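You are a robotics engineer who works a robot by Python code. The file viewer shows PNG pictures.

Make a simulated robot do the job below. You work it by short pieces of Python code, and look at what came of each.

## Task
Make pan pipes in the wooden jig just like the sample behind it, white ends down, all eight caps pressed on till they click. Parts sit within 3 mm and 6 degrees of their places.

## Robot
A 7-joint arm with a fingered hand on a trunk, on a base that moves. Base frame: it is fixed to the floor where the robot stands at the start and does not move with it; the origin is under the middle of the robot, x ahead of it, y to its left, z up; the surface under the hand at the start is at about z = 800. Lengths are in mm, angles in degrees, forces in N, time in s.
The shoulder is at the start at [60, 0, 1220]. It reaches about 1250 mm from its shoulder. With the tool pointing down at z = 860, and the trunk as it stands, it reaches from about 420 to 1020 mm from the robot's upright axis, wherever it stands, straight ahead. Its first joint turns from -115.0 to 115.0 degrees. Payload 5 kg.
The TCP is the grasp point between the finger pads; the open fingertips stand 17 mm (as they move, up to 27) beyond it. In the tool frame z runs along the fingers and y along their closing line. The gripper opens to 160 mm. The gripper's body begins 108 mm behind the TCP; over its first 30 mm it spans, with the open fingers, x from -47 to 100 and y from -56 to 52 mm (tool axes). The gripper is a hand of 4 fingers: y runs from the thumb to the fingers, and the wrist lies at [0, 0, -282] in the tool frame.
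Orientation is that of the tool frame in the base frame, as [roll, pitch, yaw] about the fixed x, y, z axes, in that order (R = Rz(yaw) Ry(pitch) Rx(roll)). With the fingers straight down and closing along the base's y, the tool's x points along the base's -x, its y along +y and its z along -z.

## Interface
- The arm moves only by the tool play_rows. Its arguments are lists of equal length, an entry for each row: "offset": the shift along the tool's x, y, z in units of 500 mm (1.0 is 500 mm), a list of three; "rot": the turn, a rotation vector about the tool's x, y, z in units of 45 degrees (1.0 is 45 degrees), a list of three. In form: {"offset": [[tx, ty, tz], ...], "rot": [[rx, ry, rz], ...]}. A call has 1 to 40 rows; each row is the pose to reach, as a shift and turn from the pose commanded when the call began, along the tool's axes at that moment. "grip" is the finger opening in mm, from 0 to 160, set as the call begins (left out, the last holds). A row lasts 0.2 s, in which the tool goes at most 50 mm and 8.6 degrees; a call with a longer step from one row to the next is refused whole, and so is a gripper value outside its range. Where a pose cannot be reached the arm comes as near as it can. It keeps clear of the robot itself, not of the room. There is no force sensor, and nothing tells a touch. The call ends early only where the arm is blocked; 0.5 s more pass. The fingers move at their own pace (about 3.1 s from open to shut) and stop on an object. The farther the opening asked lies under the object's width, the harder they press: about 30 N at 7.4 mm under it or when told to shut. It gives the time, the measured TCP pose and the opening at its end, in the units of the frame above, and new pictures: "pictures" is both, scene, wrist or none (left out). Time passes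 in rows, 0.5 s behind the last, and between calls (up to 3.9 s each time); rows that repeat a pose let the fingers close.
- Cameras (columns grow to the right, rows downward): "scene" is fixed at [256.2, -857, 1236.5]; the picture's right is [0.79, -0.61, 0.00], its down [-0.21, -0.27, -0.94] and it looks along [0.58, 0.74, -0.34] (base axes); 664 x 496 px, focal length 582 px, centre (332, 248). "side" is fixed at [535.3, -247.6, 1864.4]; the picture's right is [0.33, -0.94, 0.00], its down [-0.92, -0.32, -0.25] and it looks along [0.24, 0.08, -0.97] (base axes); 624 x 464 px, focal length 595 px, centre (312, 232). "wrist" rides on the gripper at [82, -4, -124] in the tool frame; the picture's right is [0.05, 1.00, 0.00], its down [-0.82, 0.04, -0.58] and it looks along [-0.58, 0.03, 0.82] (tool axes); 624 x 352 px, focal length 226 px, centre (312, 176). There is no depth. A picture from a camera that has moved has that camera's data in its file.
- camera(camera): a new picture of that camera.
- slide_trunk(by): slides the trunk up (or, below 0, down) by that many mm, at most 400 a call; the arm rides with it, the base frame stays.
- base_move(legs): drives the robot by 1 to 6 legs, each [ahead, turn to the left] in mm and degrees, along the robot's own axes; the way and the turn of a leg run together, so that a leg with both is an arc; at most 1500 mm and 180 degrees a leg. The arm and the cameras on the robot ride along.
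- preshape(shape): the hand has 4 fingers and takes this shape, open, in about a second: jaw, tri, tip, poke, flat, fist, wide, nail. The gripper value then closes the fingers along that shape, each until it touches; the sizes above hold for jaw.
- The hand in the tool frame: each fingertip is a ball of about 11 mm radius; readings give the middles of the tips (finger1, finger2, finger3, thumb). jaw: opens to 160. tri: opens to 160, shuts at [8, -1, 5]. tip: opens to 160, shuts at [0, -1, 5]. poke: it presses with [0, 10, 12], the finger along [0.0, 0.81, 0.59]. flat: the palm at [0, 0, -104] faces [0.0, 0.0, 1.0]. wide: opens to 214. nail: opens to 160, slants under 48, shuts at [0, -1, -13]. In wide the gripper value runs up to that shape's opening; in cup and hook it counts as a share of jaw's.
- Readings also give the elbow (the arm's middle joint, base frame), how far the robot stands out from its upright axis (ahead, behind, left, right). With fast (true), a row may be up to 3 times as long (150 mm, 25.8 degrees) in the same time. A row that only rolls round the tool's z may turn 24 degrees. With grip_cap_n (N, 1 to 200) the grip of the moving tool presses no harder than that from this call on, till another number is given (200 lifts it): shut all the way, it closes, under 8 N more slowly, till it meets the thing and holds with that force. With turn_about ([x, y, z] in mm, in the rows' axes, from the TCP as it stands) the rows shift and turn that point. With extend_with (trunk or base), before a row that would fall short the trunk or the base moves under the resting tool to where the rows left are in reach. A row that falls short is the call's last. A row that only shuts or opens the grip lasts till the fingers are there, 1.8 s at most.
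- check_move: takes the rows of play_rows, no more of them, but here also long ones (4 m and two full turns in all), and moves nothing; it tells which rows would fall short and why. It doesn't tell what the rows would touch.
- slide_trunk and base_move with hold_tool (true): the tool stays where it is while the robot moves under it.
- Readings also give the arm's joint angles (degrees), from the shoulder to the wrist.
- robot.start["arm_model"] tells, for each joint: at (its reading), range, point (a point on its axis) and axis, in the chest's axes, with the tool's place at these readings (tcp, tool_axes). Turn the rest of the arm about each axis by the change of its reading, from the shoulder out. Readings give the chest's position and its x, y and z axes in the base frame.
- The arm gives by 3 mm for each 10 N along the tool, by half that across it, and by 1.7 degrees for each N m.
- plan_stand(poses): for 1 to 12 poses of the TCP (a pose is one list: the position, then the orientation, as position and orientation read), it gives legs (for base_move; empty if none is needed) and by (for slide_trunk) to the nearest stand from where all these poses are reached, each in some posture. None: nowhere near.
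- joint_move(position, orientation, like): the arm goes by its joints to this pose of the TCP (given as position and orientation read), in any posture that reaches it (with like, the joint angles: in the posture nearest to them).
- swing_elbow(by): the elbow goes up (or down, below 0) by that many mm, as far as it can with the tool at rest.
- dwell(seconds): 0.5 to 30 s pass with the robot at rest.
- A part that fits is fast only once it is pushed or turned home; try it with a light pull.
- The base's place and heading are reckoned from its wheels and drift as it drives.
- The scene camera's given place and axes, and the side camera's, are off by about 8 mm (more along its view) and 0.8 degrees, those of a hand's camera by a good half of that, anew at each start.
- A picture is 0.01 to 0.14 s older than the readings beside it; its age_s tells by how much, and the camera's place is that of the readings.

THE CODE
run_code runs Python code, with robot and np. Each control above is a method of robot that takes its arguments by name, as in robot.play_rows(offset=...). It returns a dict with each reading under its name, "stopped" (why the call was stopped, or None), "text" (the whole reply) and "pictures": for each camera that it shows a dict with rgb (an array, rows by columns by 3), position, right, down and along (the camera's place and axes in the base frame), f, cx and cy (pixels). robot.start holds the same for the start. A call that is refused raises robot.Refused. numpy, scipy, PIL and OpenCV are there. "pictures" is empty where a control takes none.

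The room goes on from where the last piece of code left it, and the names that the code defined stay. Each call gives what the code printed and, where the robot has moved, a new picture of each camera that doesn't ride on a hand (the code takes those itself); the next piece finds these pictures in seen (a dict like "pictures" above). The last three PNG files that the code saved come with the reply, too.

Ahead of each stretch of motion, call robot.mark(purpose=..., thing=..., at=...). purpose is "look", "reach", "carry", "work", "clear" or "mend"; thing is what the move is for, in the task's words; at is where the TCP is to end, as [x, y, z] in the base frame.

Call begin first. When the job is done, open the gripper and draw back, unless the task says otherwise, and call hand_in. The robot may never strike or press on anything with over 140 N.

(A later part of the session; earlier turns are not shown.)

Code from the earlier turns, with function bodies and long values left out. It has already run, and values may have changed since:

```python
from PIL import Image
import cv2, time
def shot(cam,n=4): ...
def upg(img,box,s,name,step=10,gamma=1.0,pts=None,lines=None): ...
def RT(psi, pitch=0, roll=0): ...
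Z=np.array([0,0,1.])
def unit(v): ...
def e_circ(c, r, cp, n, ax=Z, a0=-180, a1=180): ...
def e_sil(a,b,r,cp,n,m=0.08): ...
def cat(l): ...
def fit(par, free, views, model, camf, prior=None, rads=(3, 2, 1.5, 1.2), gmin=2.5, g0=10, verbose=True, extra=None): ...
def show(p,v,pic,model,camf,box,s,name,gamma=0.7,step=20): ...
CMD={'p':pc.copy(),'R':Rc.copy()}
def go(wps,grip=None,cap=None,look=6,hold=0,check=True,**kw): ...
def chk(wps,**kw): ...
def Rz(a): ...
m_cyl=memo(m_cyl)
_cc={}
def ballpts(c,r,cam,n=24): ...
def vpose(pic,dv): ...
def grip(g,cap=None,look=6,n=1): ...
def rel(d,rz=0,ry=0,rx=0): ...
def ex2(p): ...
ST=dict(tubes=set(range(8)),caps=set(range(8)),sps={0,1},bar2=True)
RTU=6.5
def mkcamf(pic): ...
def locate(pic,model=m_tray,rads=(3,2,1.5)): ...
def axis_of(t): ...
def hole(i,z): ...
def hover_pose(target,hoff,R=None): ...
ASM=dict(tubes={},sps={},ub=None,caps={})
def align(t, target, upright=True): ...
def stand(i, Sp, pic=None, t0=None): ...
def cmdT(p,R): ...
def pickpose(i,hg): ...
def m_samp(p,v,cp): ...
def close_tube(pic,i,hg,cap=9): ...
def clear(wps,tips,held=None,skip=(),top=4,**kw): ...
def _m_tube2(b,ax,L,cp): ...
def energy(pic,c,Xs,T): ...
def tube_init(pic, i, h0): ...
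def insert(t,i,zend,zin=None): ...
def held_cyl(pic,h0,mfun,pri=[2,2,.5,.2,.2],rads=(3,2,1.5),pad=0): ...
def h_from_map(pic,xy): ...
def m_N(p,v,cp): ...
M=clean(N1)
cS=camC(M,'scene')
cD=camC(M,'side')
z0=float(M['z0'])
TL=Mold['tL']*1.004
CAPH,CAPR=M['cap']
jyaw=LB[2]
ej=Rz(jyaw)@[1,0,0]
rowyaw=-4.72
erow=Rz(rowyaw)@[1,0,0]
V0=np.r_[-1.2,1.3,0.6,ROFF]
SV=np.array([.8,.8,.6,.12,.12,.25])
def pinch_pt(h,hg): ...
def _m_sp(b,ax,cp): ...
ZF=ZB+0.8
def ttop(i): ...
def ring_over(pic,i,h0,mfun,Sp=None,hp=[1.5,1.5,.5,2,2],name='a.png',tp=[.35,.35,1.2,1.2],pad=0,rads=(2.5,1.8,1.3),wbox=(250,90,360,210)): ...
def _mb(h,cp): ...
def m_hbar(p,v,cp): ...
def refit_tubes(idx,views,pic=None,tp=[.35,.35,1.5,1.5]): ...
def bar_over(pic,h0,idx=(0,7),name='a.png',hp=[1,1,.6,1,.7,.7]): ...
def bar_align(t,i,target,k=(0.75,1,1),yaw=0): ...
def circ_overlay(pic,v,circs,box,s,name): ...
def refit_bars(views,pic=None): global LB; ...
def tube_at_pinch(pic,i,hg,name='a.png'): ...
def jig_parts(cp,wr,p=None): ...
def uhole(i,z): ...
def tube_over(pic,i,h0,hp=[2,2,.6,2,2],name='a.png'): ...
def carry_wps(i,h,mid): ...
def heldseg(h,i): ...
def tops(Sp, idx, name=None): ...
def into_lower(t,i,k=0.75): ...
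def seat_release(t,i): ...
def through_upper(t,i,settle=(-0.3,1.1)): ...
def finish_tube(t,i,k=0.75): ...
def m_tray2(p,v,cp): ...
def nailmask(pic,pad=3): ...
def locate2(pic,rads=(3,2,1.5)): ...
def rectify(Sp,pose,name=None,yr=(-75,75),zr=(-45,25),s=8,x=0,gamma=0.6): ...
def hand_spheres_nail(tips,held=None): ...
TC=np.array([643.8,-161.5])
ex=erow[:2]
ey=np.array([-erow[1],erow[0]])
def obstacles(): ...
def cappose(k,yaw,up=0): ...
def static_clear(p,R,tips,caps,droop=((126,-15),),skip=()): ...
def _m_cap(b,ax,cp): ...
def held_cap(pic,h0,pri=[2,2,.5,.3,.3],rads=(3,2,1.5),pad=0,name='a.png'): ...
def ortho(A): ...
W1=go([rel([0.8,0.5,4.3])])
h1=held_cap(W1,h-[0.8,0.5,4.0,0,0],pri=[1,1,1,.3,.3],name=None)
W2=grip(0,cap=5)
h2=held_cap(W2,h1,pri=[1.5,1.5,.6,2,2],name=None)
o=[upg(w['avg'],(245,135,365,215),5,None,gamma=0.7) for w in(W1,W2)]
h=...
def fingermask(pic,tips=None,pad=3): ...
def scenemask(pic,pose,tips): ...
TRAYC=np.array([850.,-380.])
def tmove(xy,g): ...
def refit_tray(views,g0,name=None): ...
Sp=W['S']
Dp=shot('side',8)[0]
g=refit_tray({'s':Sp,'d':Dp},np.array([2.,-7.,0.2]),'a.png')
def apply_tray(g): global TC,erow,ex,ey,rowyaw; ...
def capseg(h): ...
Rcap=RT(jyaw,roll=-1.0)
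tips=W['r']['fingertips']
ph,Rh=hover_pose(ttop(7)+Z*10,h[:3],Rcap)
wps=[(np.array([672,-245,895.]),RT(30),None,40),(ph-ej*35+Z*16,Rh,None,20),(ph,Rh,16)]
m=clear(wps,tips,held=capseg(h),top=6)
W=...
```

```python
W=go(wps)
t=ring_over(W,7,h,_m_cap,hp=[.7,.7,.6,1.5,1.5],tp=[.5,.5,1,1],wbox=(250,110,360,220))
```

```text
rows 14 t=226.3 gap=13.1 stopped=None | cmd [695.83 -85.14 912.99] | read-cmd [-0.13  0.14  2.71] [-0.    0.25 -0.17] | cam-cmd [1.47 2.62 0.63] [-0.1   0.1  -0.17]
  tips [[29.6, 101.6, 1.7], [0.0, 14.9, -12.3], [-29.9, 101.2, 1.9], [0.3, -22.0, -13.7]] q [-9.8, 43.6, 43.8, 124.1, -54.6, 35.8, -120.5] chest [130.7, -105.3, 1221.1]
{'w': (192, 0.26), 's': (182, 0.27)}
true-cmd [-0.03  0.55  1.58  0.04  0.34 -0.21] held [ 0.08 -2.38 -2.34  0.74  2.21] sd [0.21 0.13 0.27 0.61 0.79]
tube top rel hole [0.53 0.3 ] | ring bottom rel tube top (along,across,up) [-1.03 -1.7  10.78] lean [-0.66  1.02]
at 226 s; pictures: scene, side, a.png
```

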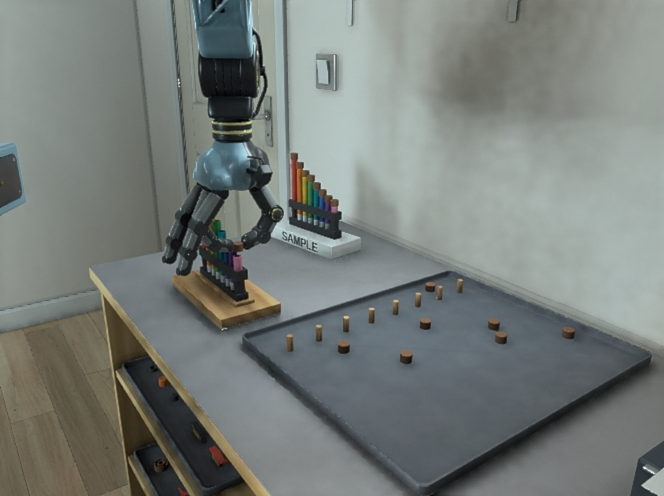

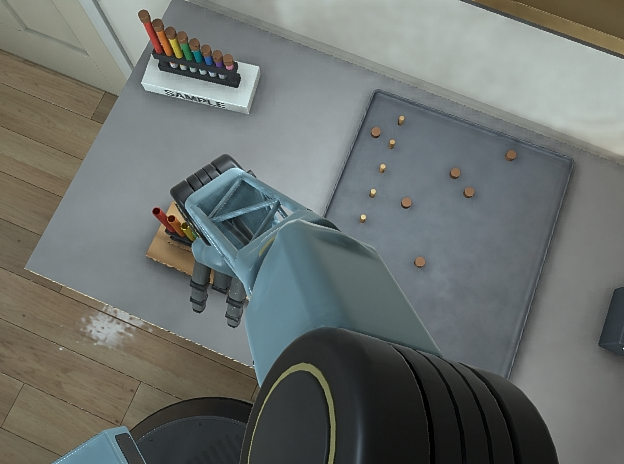

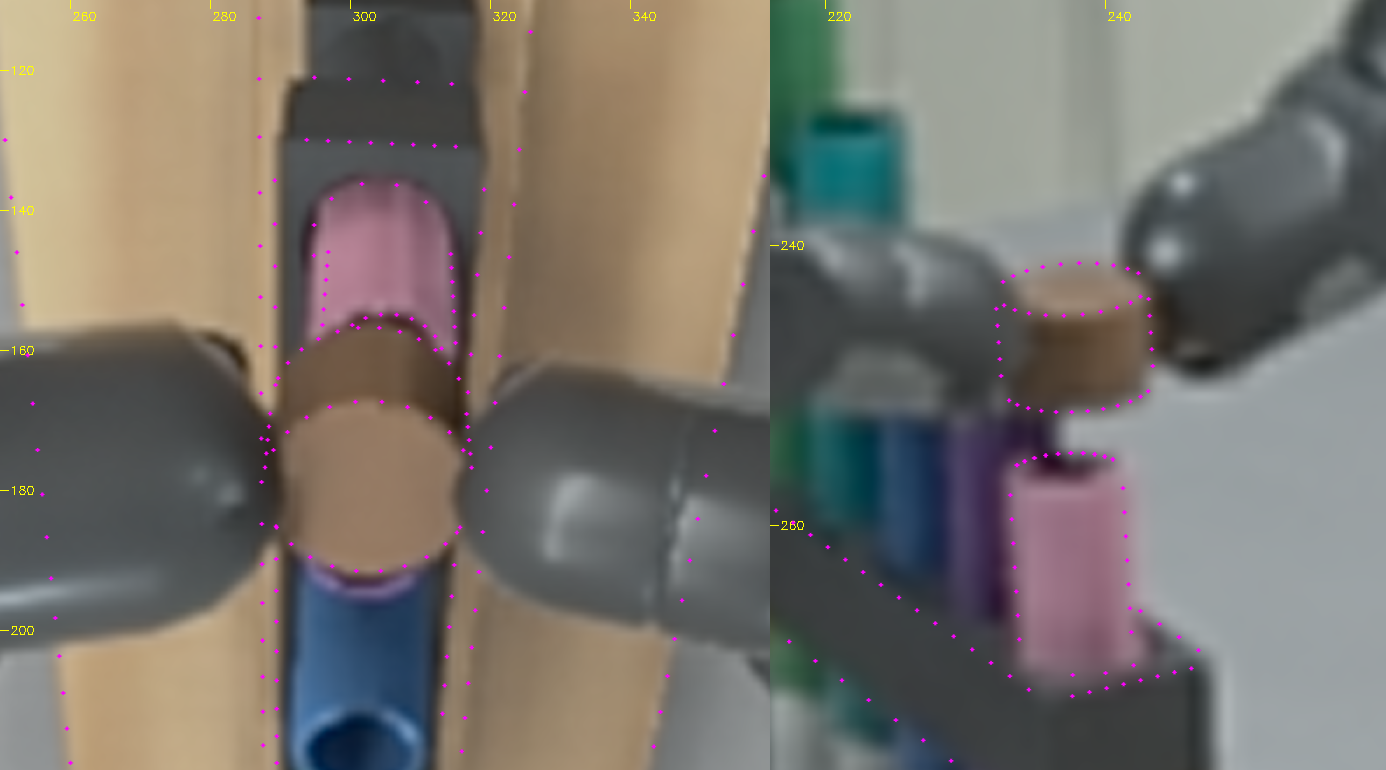

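```python
print(RTU)
def _m_top(b,ax,L,cp,rr,ri):
    b=np.asarray(b,float);t=b+ax*L;near=np.linalg.norm(cp-t)<330;s0=max(60.,L-60)
    l=[e_sil(b+ax*s0,t,rr,cp,14,0.03)]
    if near: l+=[e_circ(t+ax*.5,ri,cp,12,ax,-80,80),e_circ(t+ax*.5,rr,cp,8,ax,100,260)]
    else: l+=[e_circ(t,rr,cp,10,ax,115,245)]
    return l,[('cyl',b,t,RTU)]
def cap_over(pic,i,h0,hp=[.7,.7,.5,1.5,1.5],name='a.png',rads=(2.5,1.8,1.3),Sp=None,t0=None):
    pic['mask']=fingermask(pic,pad=0);_cc.clear()
    if Sp is None: Sp=pic.get('S') or shot('scene',10)[0]
    pic['S']=Sp;Sp['mask']=scenemask(Sp,vpose(pic,V0),pic['r']['fingertips']);told=ASM['tubes'].pop(i);u0=ASM['ub'][:3].copy()
    if t0 is None: t0=told
    def mod(p,v,cp):
        P_,R=vpose(pic,p['v']);h=p['h'];l,s=jig_parts(cp,v[0]=='w',p);t=p['t']
        l1,s1=_m_top(np.r_[t[:2],ZF],axis_of(t[2:]),TL[i],cp,p['r'][0 if v[0]=='w' else 1],5.35)
        l2,s2=_m_cap(P_+R@h[:3],R@(axis_of(h[3:])*[1,1,-1]),cp);return (*cat(l+l1+l2),s+s1+s2)
    cf=mkcamf(pic);r0=np.array([7.0,6.7])
    try:
        a=fit({'v':V0,'h':h0,'t':t0,'r':r0,'ub':u0},['v','h','t','r','ub'],{'w':pic,'s':Sp},mod,cf,{'v':(V0,SV),'h':(h0,hp),'t':(np.r_[hole(i,0)[:2],0,0],[.4,.4,1.2,1.2]),'r':(r0,[.3,.3]),'ub':(u0,[.5,.5,.3])},rads=rads)
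        P_,R=vpose(pic,a['v']);h=a['h'];b=P_+R@h[:3];ax=R@(axis_of(h[3:])*[1,1,-1]);pic['v']=a['v'];pic['pose']=(P_,R)
        q=cS.proj(b);o1=show(a,'w',pic,mod,cf,(262,120,346,215),9,None)
        hh=o1.shape[0]/18;o2=show(a,'s',Sp,mod,cf,(q[0]-17,q[1]-hh/2,q[0]+17,q[1]+hh/2+.2),18,None)[:o1.shape[0]]
        if name: Image.fromarray(np.hstack([o1,o2])).save(name)
        told=a['t'];ASM['ub'][:3]=a['ub']
    finally: ASM['tubes'][i]=told
    Rj=Rz(jyaw);top=ttop(i);print('true-cmd',a['v'],'held',h,'radii',a['r'])
    print('tube top rel hole',(Rj.T@(top-hole(i,0)))[:2],'tube lean',np.degrees(Rj.T@axis_of(told[2:]))[:2],'| cap bottom rel tube top (along,across,up)',Rj.T@(b-top),'lean',np.degrees(Rj.T@ax)[:2])
    return dict(b=b,ax=ax,h=h,v=a['v'],P=P_,R=R,top=top)
t=cap_over(W,7,t['h'])
```

```text
6.5
{'w': (218, 0.2), 's': (182, 0.25)}
true-cmd [-0.51  0.61  1.61  0.01  0.09 -0.17] held [-0.05 -2.43 -2.25  1.09  2.24] radii [7.23 6.95]
tube top rel hole [0.42 0.09] tube lean [ 0.24 -0.07] | cap bottom rel tube top (along,across,up) [-0.77 -1.04 10.74] lean [-1.01  1.29]
at 226 s; pictures: a.png
```

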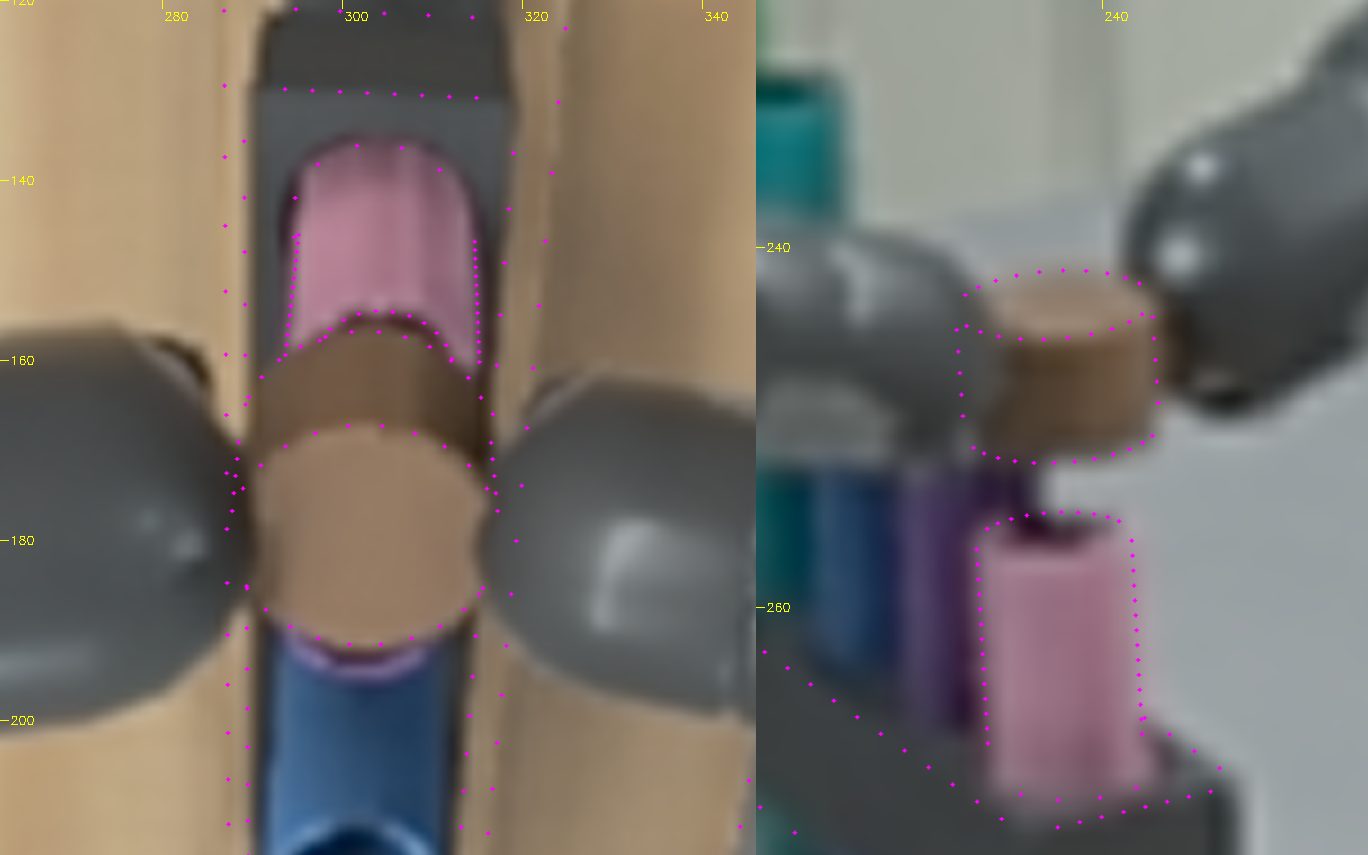

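```python
def cap_on(t,depth=3.0,kup=0.6):
    t2=dict(t);t2['ax']=unit((kup*t['ax']+(1-kup)*Z)[None])[0]
    p1,R1=align(t2,t['top']+Z*2.5)
    return go([(p1,R1,6,0.5),(p1-Z*(2.5+depth),R1,3)])
W=cap_on(t)
t1=cap_over(W,7,t['h'],hp=[.7,.7,1.5,3,3],t0=ASM['tubes'][7])
```

```text
rows 4 t=227.5 gap=13.1 stopped=None | cmd [694.83 -84.31 899.28] | read-cmd [-1.33 -0.89  1.82] [-0.13 -0.12 -0.27] | cam-cmd [-0.22  2.21  0.12] [-0.06 -0.13 -0.11]
  tips [[29.6, 101.6, 1.7], [0.0, 14.9, -12.3], [-29.9, 101.2, 1.9], [0.3, -22.0, -13.7]] q [-11.4, 44.8, 42.2, 123.8, -56.0, 35.5, -119.1] chest [130.6, -105.6, 1221.1]
{'w': (182, 0.19), 's': (150, 0.24)}
true-cmd [-0.37  0.13  1.22  0.03  0.07 -0.12] held [ 0.06 -2.31 -2.56  1.48  1.94] radii [7.34 7.15]
tube top rel hole [ 1.75 -0.13] tube lean [ 1.16 -0.09] | cap bottom rel tube top (along,across,up) [-1.9   0.14 -3.07] lean [-0.83  0.24]
at 228 s; pictures: scene, side, a.png
```

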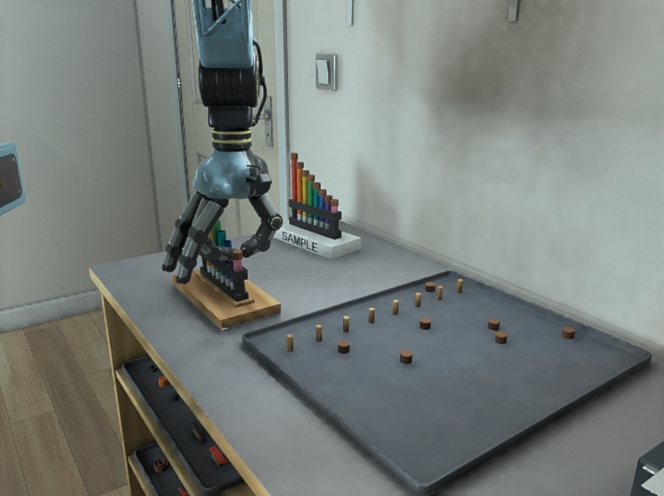

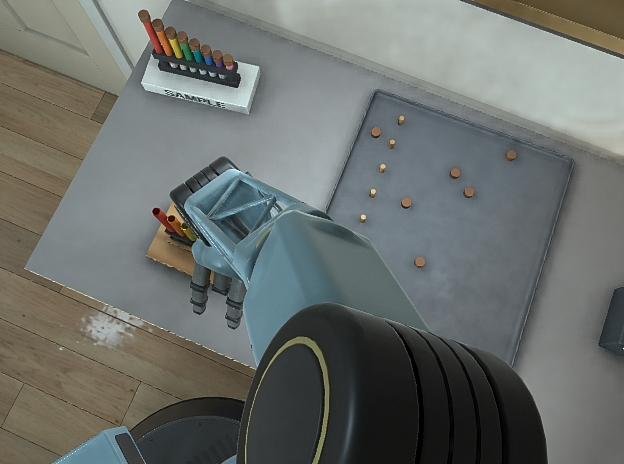

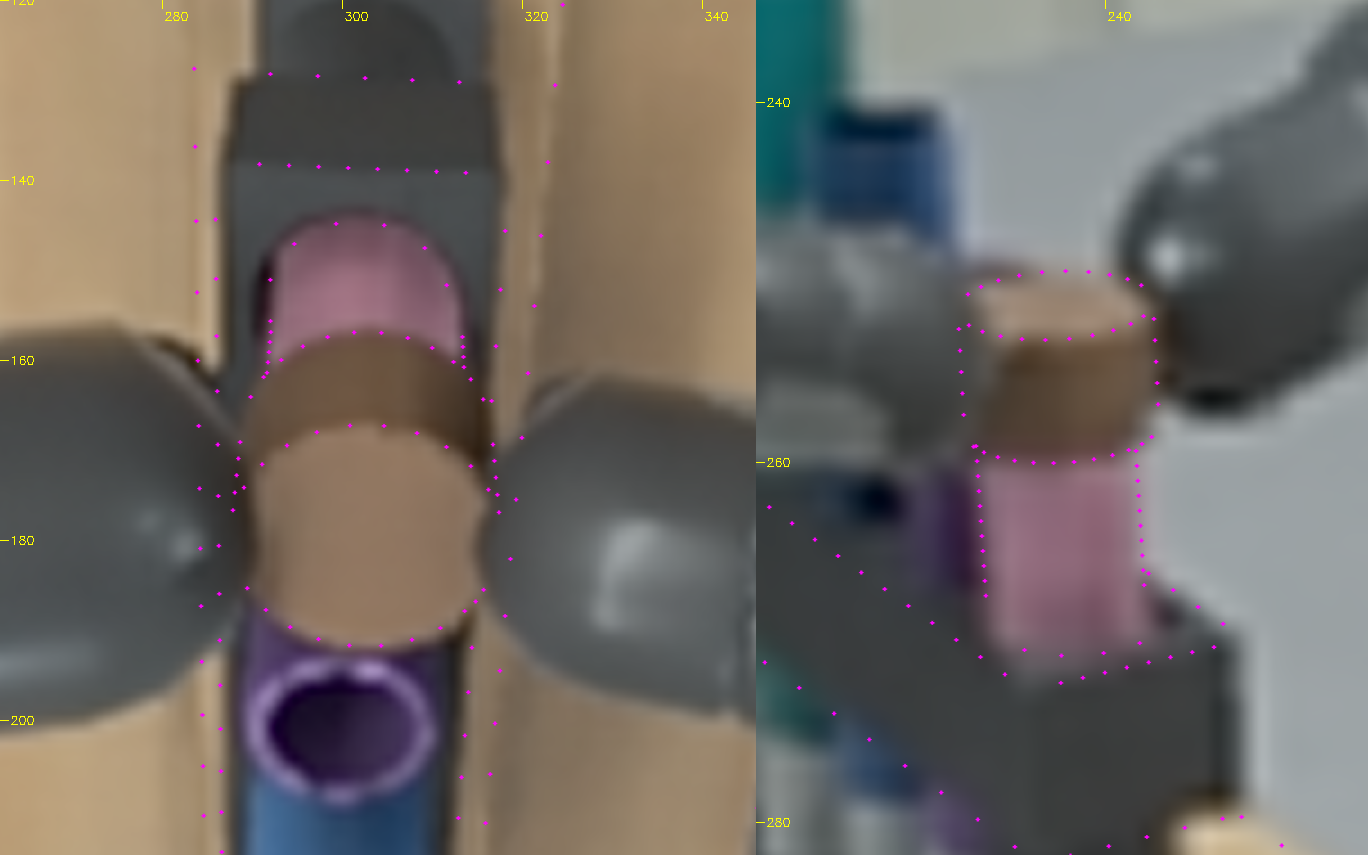

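```python
robot.mark(purpose='work',thing='cap on the pink tube',at=(CMD['p']-Z*7).tolist())
ASM['tubes'][7]=np.r_[hole(7,0)[:2],0,0]
W=go([(CMD['p']-Z*7,CMD['R'],2.0)],grip=0,cap=22)
t2=cap_over(W,7,t1['h'],hp=[1,1,2.5,3,3])
```

```text
rows 4 t=228.6 gap=11.4 stopped=None | cmd [694.83 -84.31 892.28] | read-cmd [-0.13  0.41  4.62] [-0.13 -0.12 -0.27] | cam-cmd [1.52 2.53 1.83] [-0.05 -0.2  -0.16]
  tips [[29.8, 96.2, 3.4], [0.3, 14.1, -12.2], [-29.9, 96.0, 4.2], [-0.2, -19.9, -14.6]] q [-11.9, 45.3, 41.5, 123.7, -56.6, 35.0, -118.5] chest [130.4, -105.5, 1221.2]
{'w': (167, 0.2), 's': (126, 0.27)}
true-cmd [-0.19  0.75  2.68  0.07  0.06 -0.2 ] held [ 0.08 -2.14 -3.33  0.93  3.55] radii [7.32 7.12]
tube top rel hole [1.67 0.04] tube lean [1.12 0.03] | cap bottom rel tube top (along,across,up) [-1.21 -0.   -7.83] lean [-0.31  1.85]
at 229 s; pictures: scene, side, a.png
```

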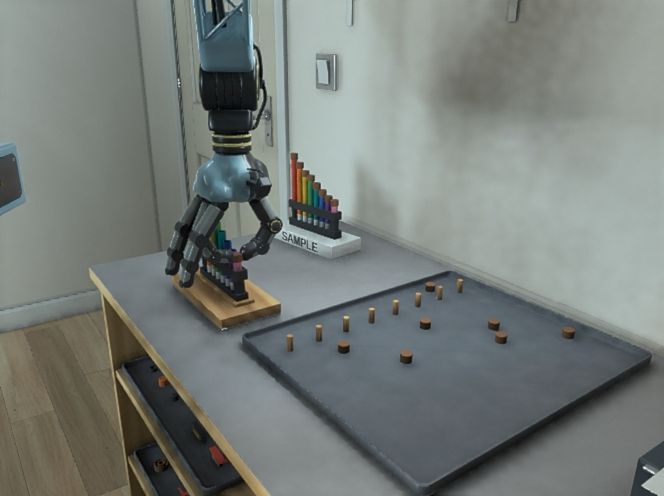

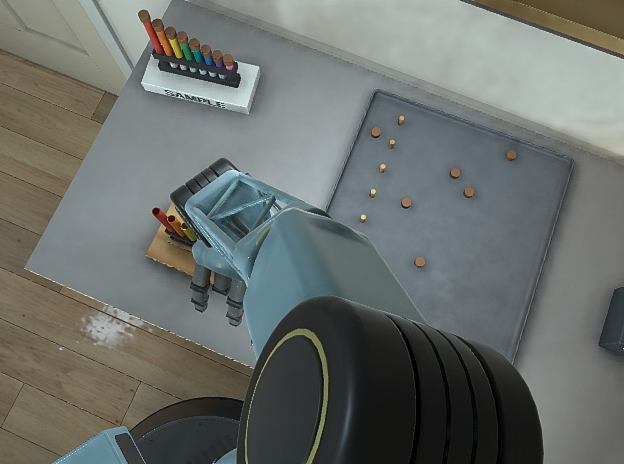

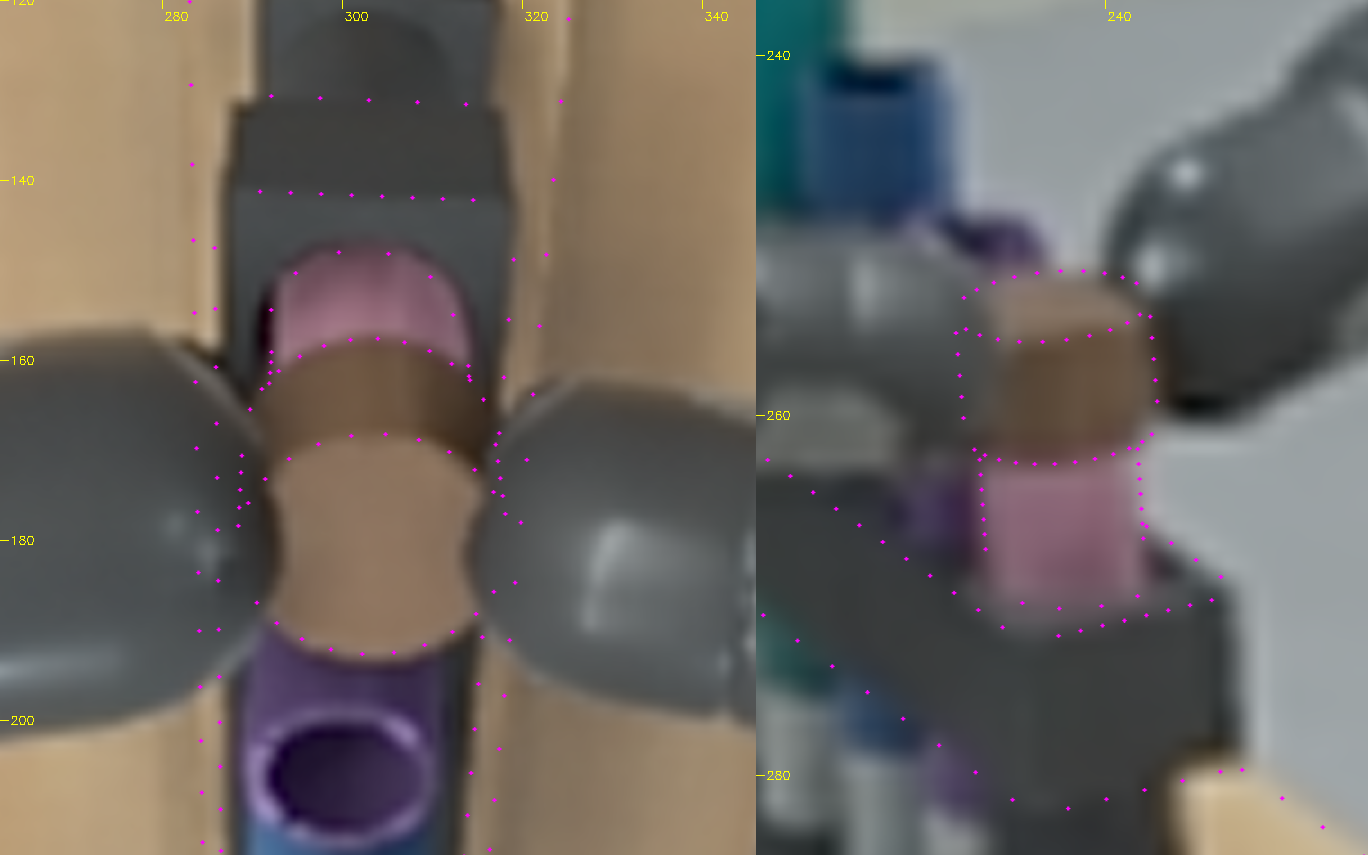

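```python
ASM['tubes'][7]=np.r_[hole(7,0)[:2],0,0]
W=go([(CMD['p']-Z*6,CMD['R'],2.0)])
t3=cap_over(W,7,t2['h']-[0,0,1,0,0],hp=[1,1,2.5,3,3])
```

```text
rows 4 t=229.7 gap=12.6 stopped=None | cmd [694.83 -84.31 886.28] | read-cmd [-0.83  0.91  7.12] [-0.04 -0.23 -0.17] | cam-cmd [-0.23  1.06  4.79] [-0.08 -0.17 -0.11]
  tips [[30.8, 95.3, 4.8], [0.1, 13.7, -13.3], [-30.0, 95.0, 5.0], [-0.4, -19.5, -15.2]] q [-12.2, 45.5, 41.2, 123.6, -57.0, 34.7, -118.3] chest [130.3, -104.6, 1220.3]
{'w': (166, 0.27), 's': (108, 0.28)}
true-cmd [-0.21  0.38  5.    0.18  0.02 -0.22] held [ 0.61 -2.05 -7.22  1.84  3.  ] radii [7.38 6.86]
tube top rel hole [ 1.1  -0.17] tube lean [ 0.74 -0.15] | cap bottom rel tube top (along,across,up) [-1.51  0.18 -7.63] lean [-1.33  1.33]
at 230 s; pictures: scene, side, a.png
```

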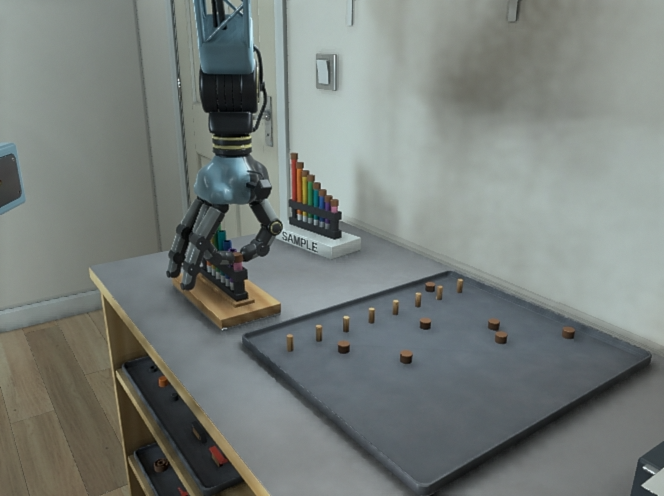

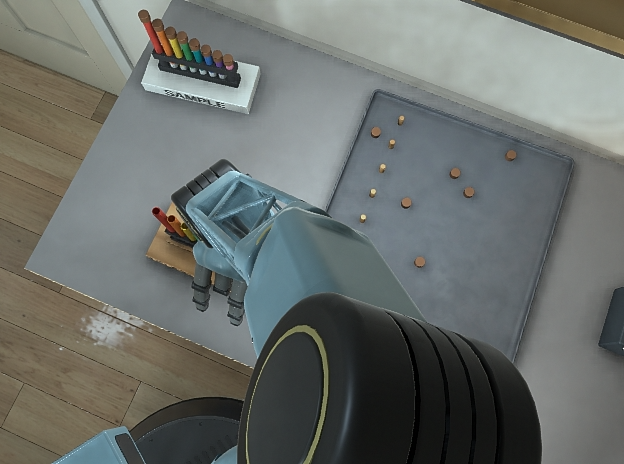

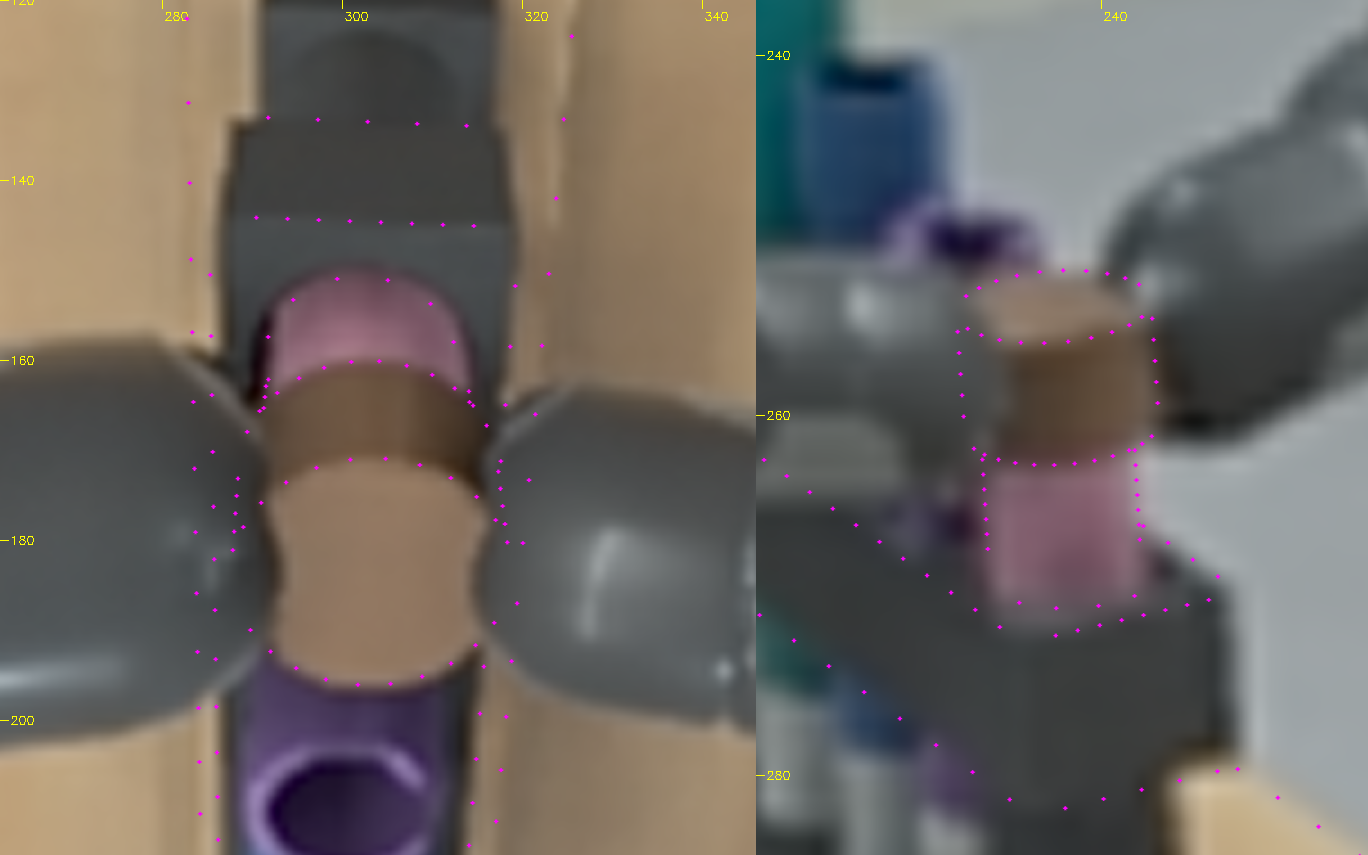

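```python
ASM['tubes'][7]=np.r_[hole(7,0)[:2],0,0]
W=go([(CMD['p']-Z*5,CMD['R'],1.7)],grip=0,cap=40)
t4=cap_over(W,7,t3['h']-[0,0,1.5,0,0],hp=[1,1,2.5,3,3])
```

```text
rows 3 t=230.7 gap=11.4 stopped=None | cmd [694.83 -84.31 881.28] | read-cmd [0.27 0.71 4.72] [-0.04 -0.23 -0.17] | cam-cmd [0.06 2.22 3.63] [-0.06 -0.22 -0.03]
  tips [[30.8, 95.3, 4.8], [-0.6, 13.0, -14.1], [-30.0, 95.0, 5.0], [-0.4, -19.0, -16.3]] q [-12.8, 46.1, 40.4, 123.5, -57.8, 34.2, -117.6] chest [130.2, -104.5, 1220.2]
{'w': (150, 0.22), 's': (107, 0.31)}
true-cmd [ 0.39  1.    3.14  0.1   0.09 -0.03] held [ 0.54 -1.75 -8.08  1.75  1.47] radii [6.78 6.92]
tube top rel hole [0.41 1.42] tube lean [0.28 1.01] | cap bottom rel tube top (along,across,up) [ -0.05  -1.68 -13.61] lean [-1.17 -0.26]
at 231 s; pictures: scene, side, a.png
```

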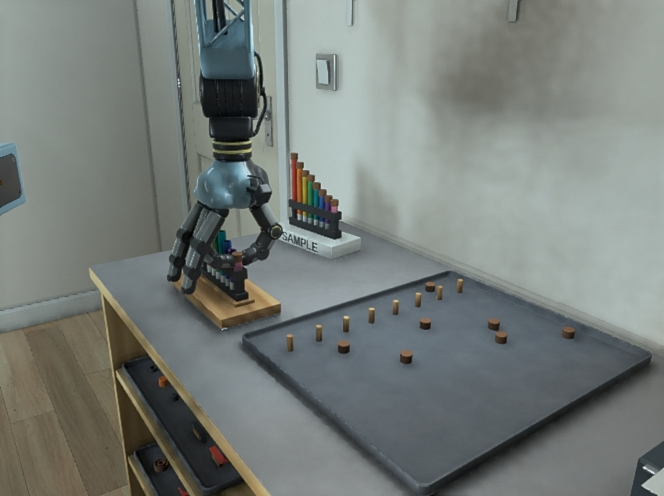

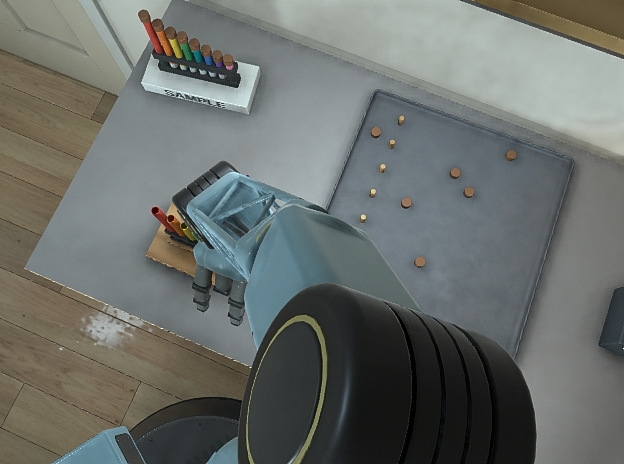

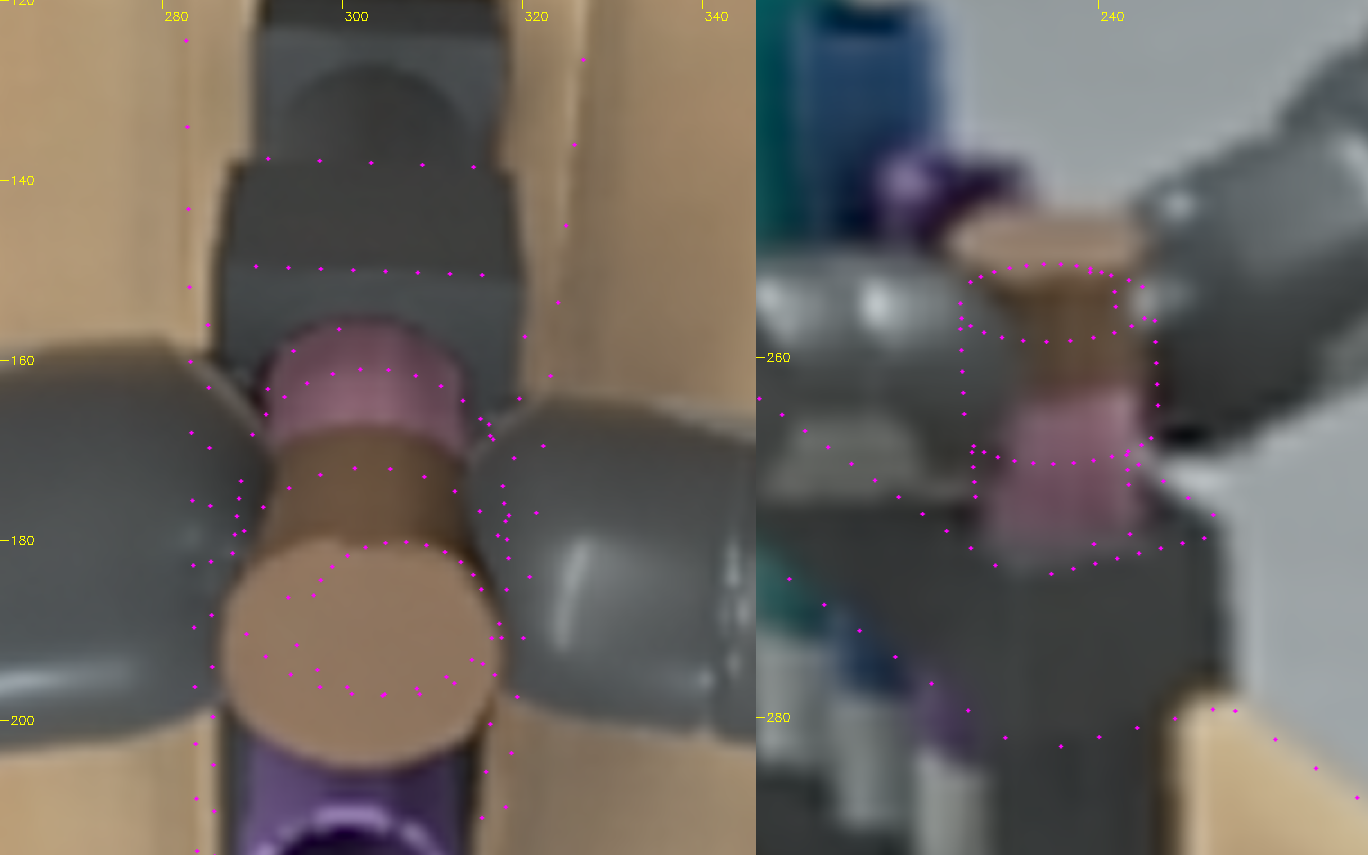

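```python
ASM['tubes'][7]=np.r_[hole(7,0)[:2],0,0]
Sb=W['S'];Wb=W
go([(CMD['p']+Z*2.5,CMD['R'],3)],look=0)
W=go([(CMD['p']+Z*11,CMD['R'],3.5)],grip=0,cap=5)
W['S']=shot('scene',10)[0]
def pair(Ws,name='a.png',sb=(220,232,256,280),wb=(262,130,346,225)):
    rows=[]
    for w in Ws:
        o1=upg(w['avg'],wb,6,None,gamma=0.7);s=o1.shape[0]/(sb[3]-sb[1]);o2=upg(w['S']['avg'],(sb[0],sb[1],sb[2],sb[3]+.2),s,None,gamma=0.7)[:o1.shape[0]]
        rows.append(np.hstack([o1,o2]))
    Image.fromarray(np.vstack(rows)).save(name)
pair([Wb,W])
```

```text
rows 1 t=231.3 gap=10.7 stopped=None | cmd [694.83 -84.31 883.78] | read-cmd [-0.53 -0.39  2.72] [ 0.07 -0.14 -0.07]
  tips [[30.8, 95.3, 4.8], [-0.3, 12.0, -13.8], [-30.0, 95.0, 5.0], [0.1, -19.3, -15.0]] q [-11.9, 46.6, 41.6, 123.4, -58.5, 35.0, -117.0] chest [130.7, -105.0, 1220.1]
rows 4 t=232.5 gap=10.3 stopped=None | cmd [694.83 -84.31 894.78] | read-cmd [0.47 1.01 1.42] [-0.13 -0.12 -0.17] | cam-cmd [ 1.1   0.88 -0.27] [ 0.02 -0.14 -0.18]
  tips [[30.8, 95.3, 4.8], [-0.2, 13.0, -11.8], [-30.5, 94.2, 4.8], [0.4, -20.0, -14.2]] q [-11.0, 45.7, 42.8, 123.5, -57.3, 35.9, -118.1] chest [130.6, -104.5, 1220.2]
at 232 s; pictures: scene, side, a.png
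```

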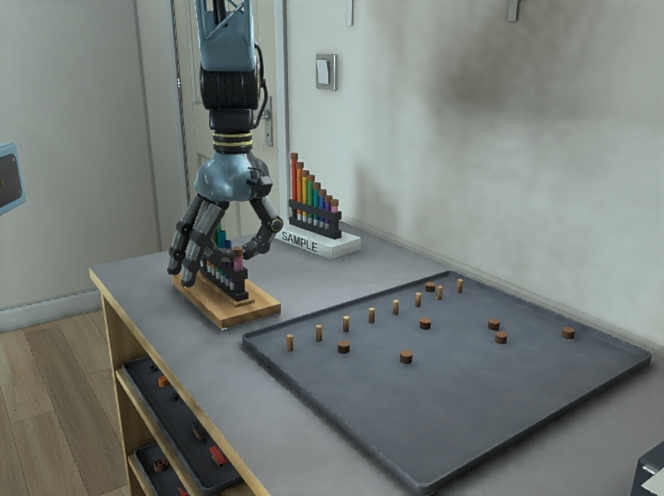

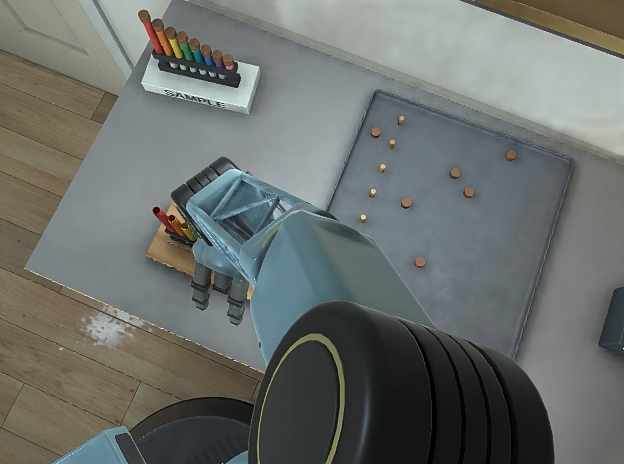

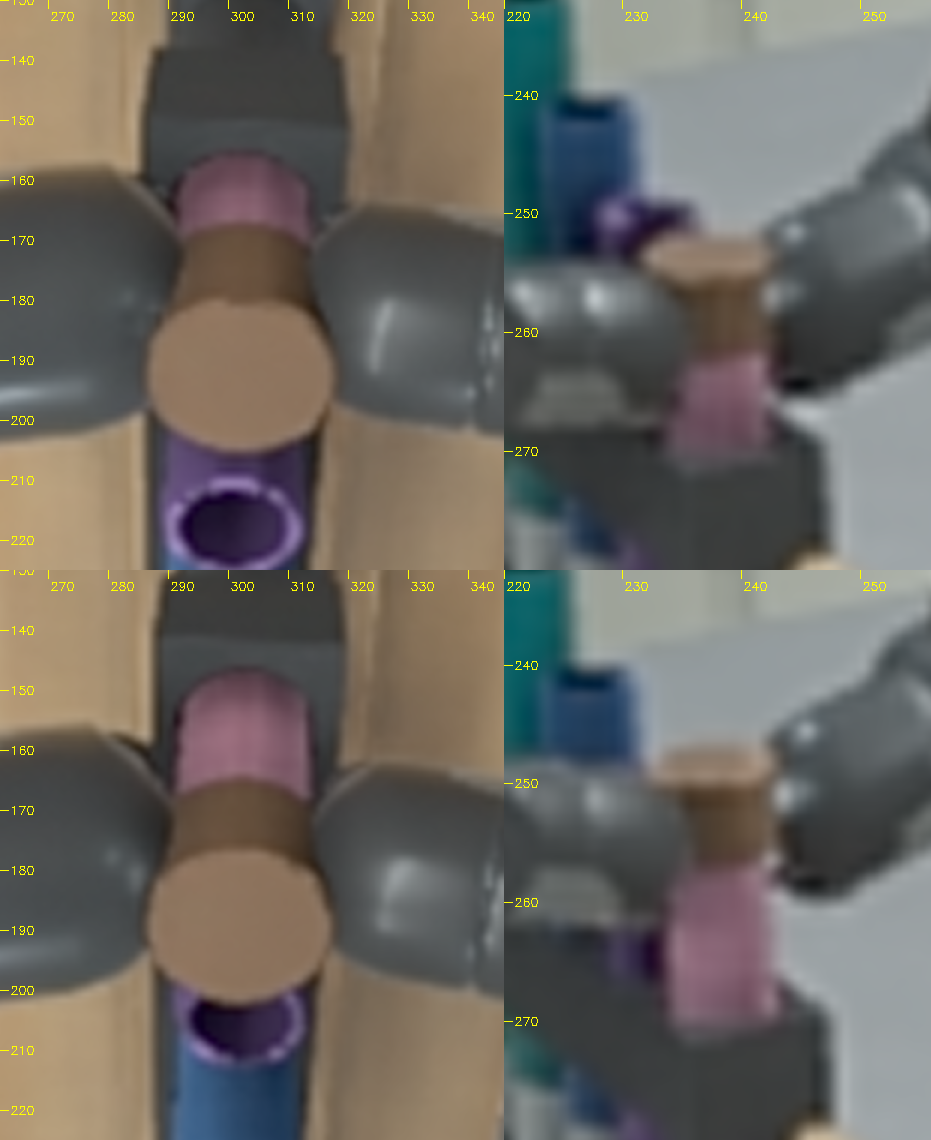

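```python
Wb=W
W=go([(CMD['p']+Z*4,CMD['R'],3.5)])
W['S']=shot('scene',10)[0]
pair([Wb,W])
upg(W['S']['avg'],(190,180,265,310),8,'b.png',gamma=0.6);
```

```text
rows 2 t=233.4 gap=10.5 stopped=None | cmd [694.83 -84.31 898.78] | read-cmd [-1.53  1.41  1.42] [-0.13 -0.12 -0.17] | cam-cmd [ 1.17  1.11 -0.84] [-0.11 -0.28 -0.14]
  tips [[30.5, 97.5, 2.1], [-0.8, 14.3, -11.8], [-29.7, 98.9, 3.0], [-0.1, -20.9, -14.0]] q [-10.8, 45.4, 43.0, 123.7, -57.0, 36.1, -118.3] chest [130.8, -104.5, 1220.2]
at 233 s; pictures: scene, side, a.png, b.png
```

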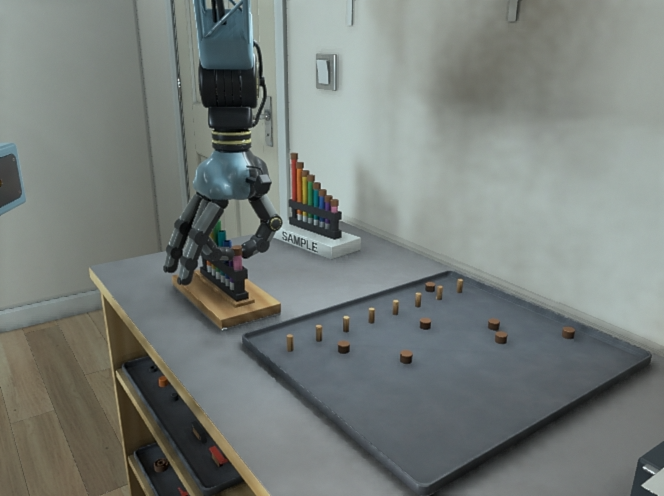

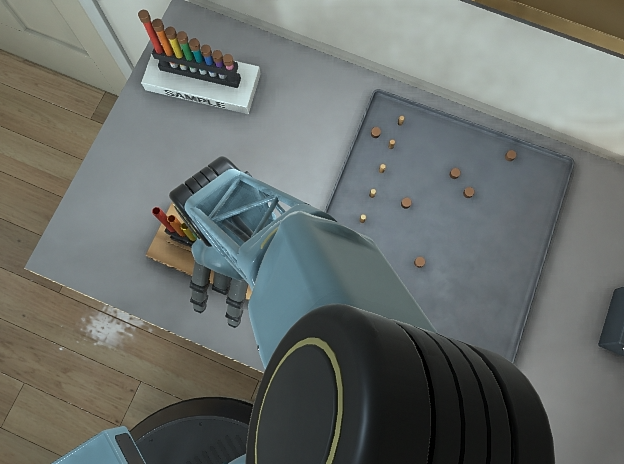

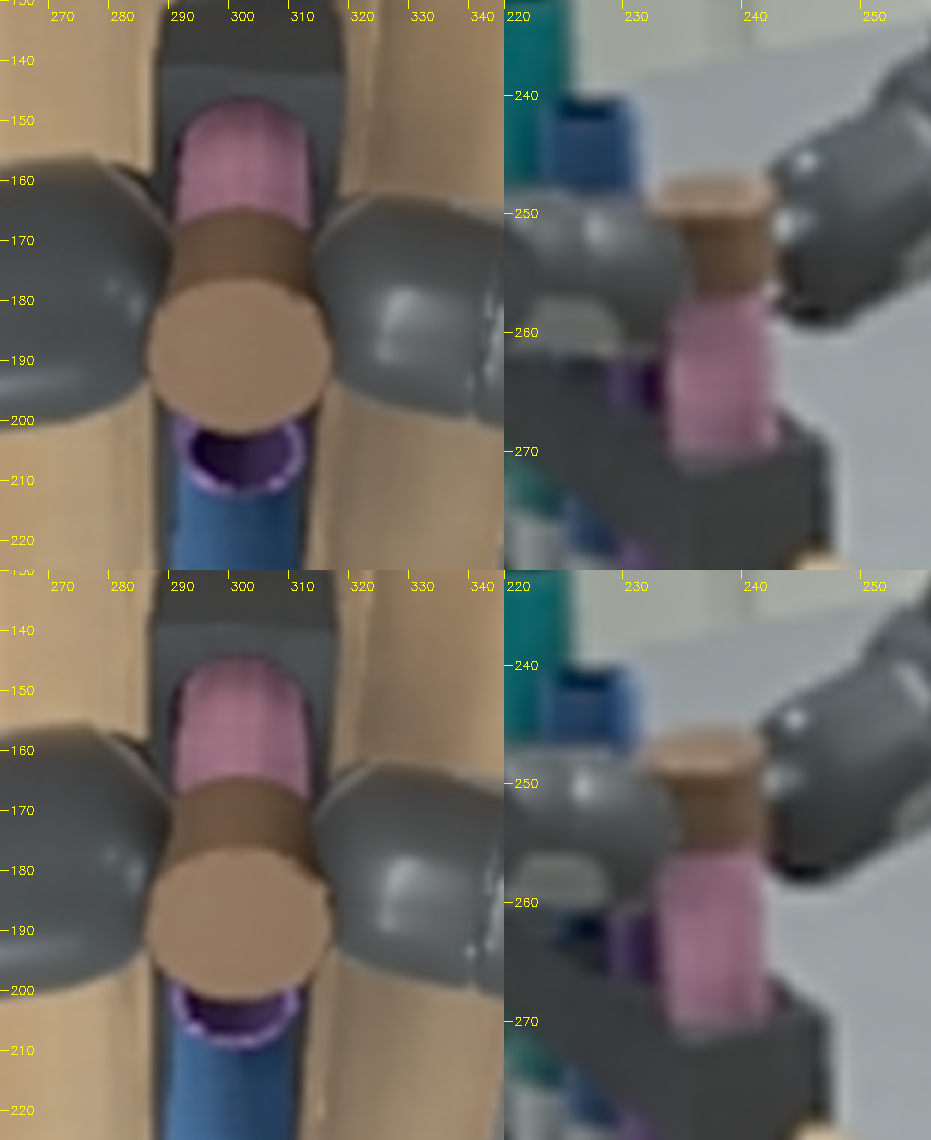

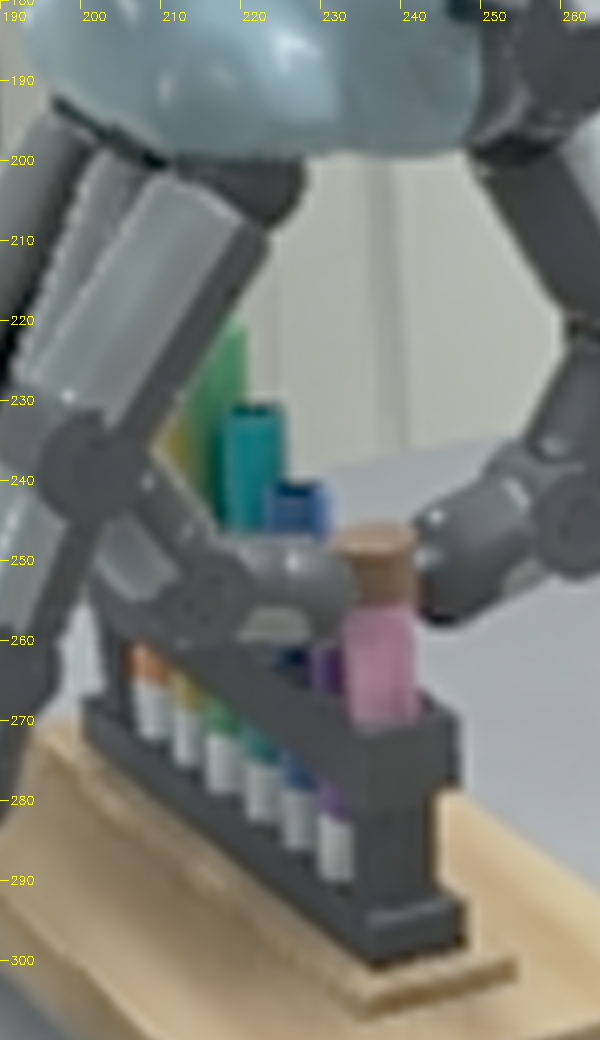

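```python
bx=(226,242,250,274)
Image.fromarray(np.hstack([upg(s_['avg'],bx,20,None,gamma=0.7,step=2) for s_ in(Sp,Sb,W['S'])])).save('a.png')
for nm,s_ in(('bare',Sp),('now',W['S'])):
    print(nm);print(s_['avg'][251:261,236:239].mean(1).round(0))
```

```text
bare
[[114. 112. 135.]
 [116. 111. 135.]
 [124. 114. 137.]
 [128. 113. 133.]
 [ 69.  52.  66.]
 [ 54.  43.  52.]
 [ 71.  70.  75.]
 [ 60.  65.  69.]
 [ 56.  63.  66.]
 [ 54.  62.  66.]]
now
[[ 53.  39.  27.]
 [ 53.  39.  27.]
 [ 52.  38.  27.]
 [ 52.  36.  29.]
 [ 60.  38.  38.]
 [ 90.  62.  71.]
 [ 98.  64.  78.]
 [100.  64.  80.]
 [101.  65.  81.]
 [106.  68.  85.]]
at 233 s; pictures: a.png
```

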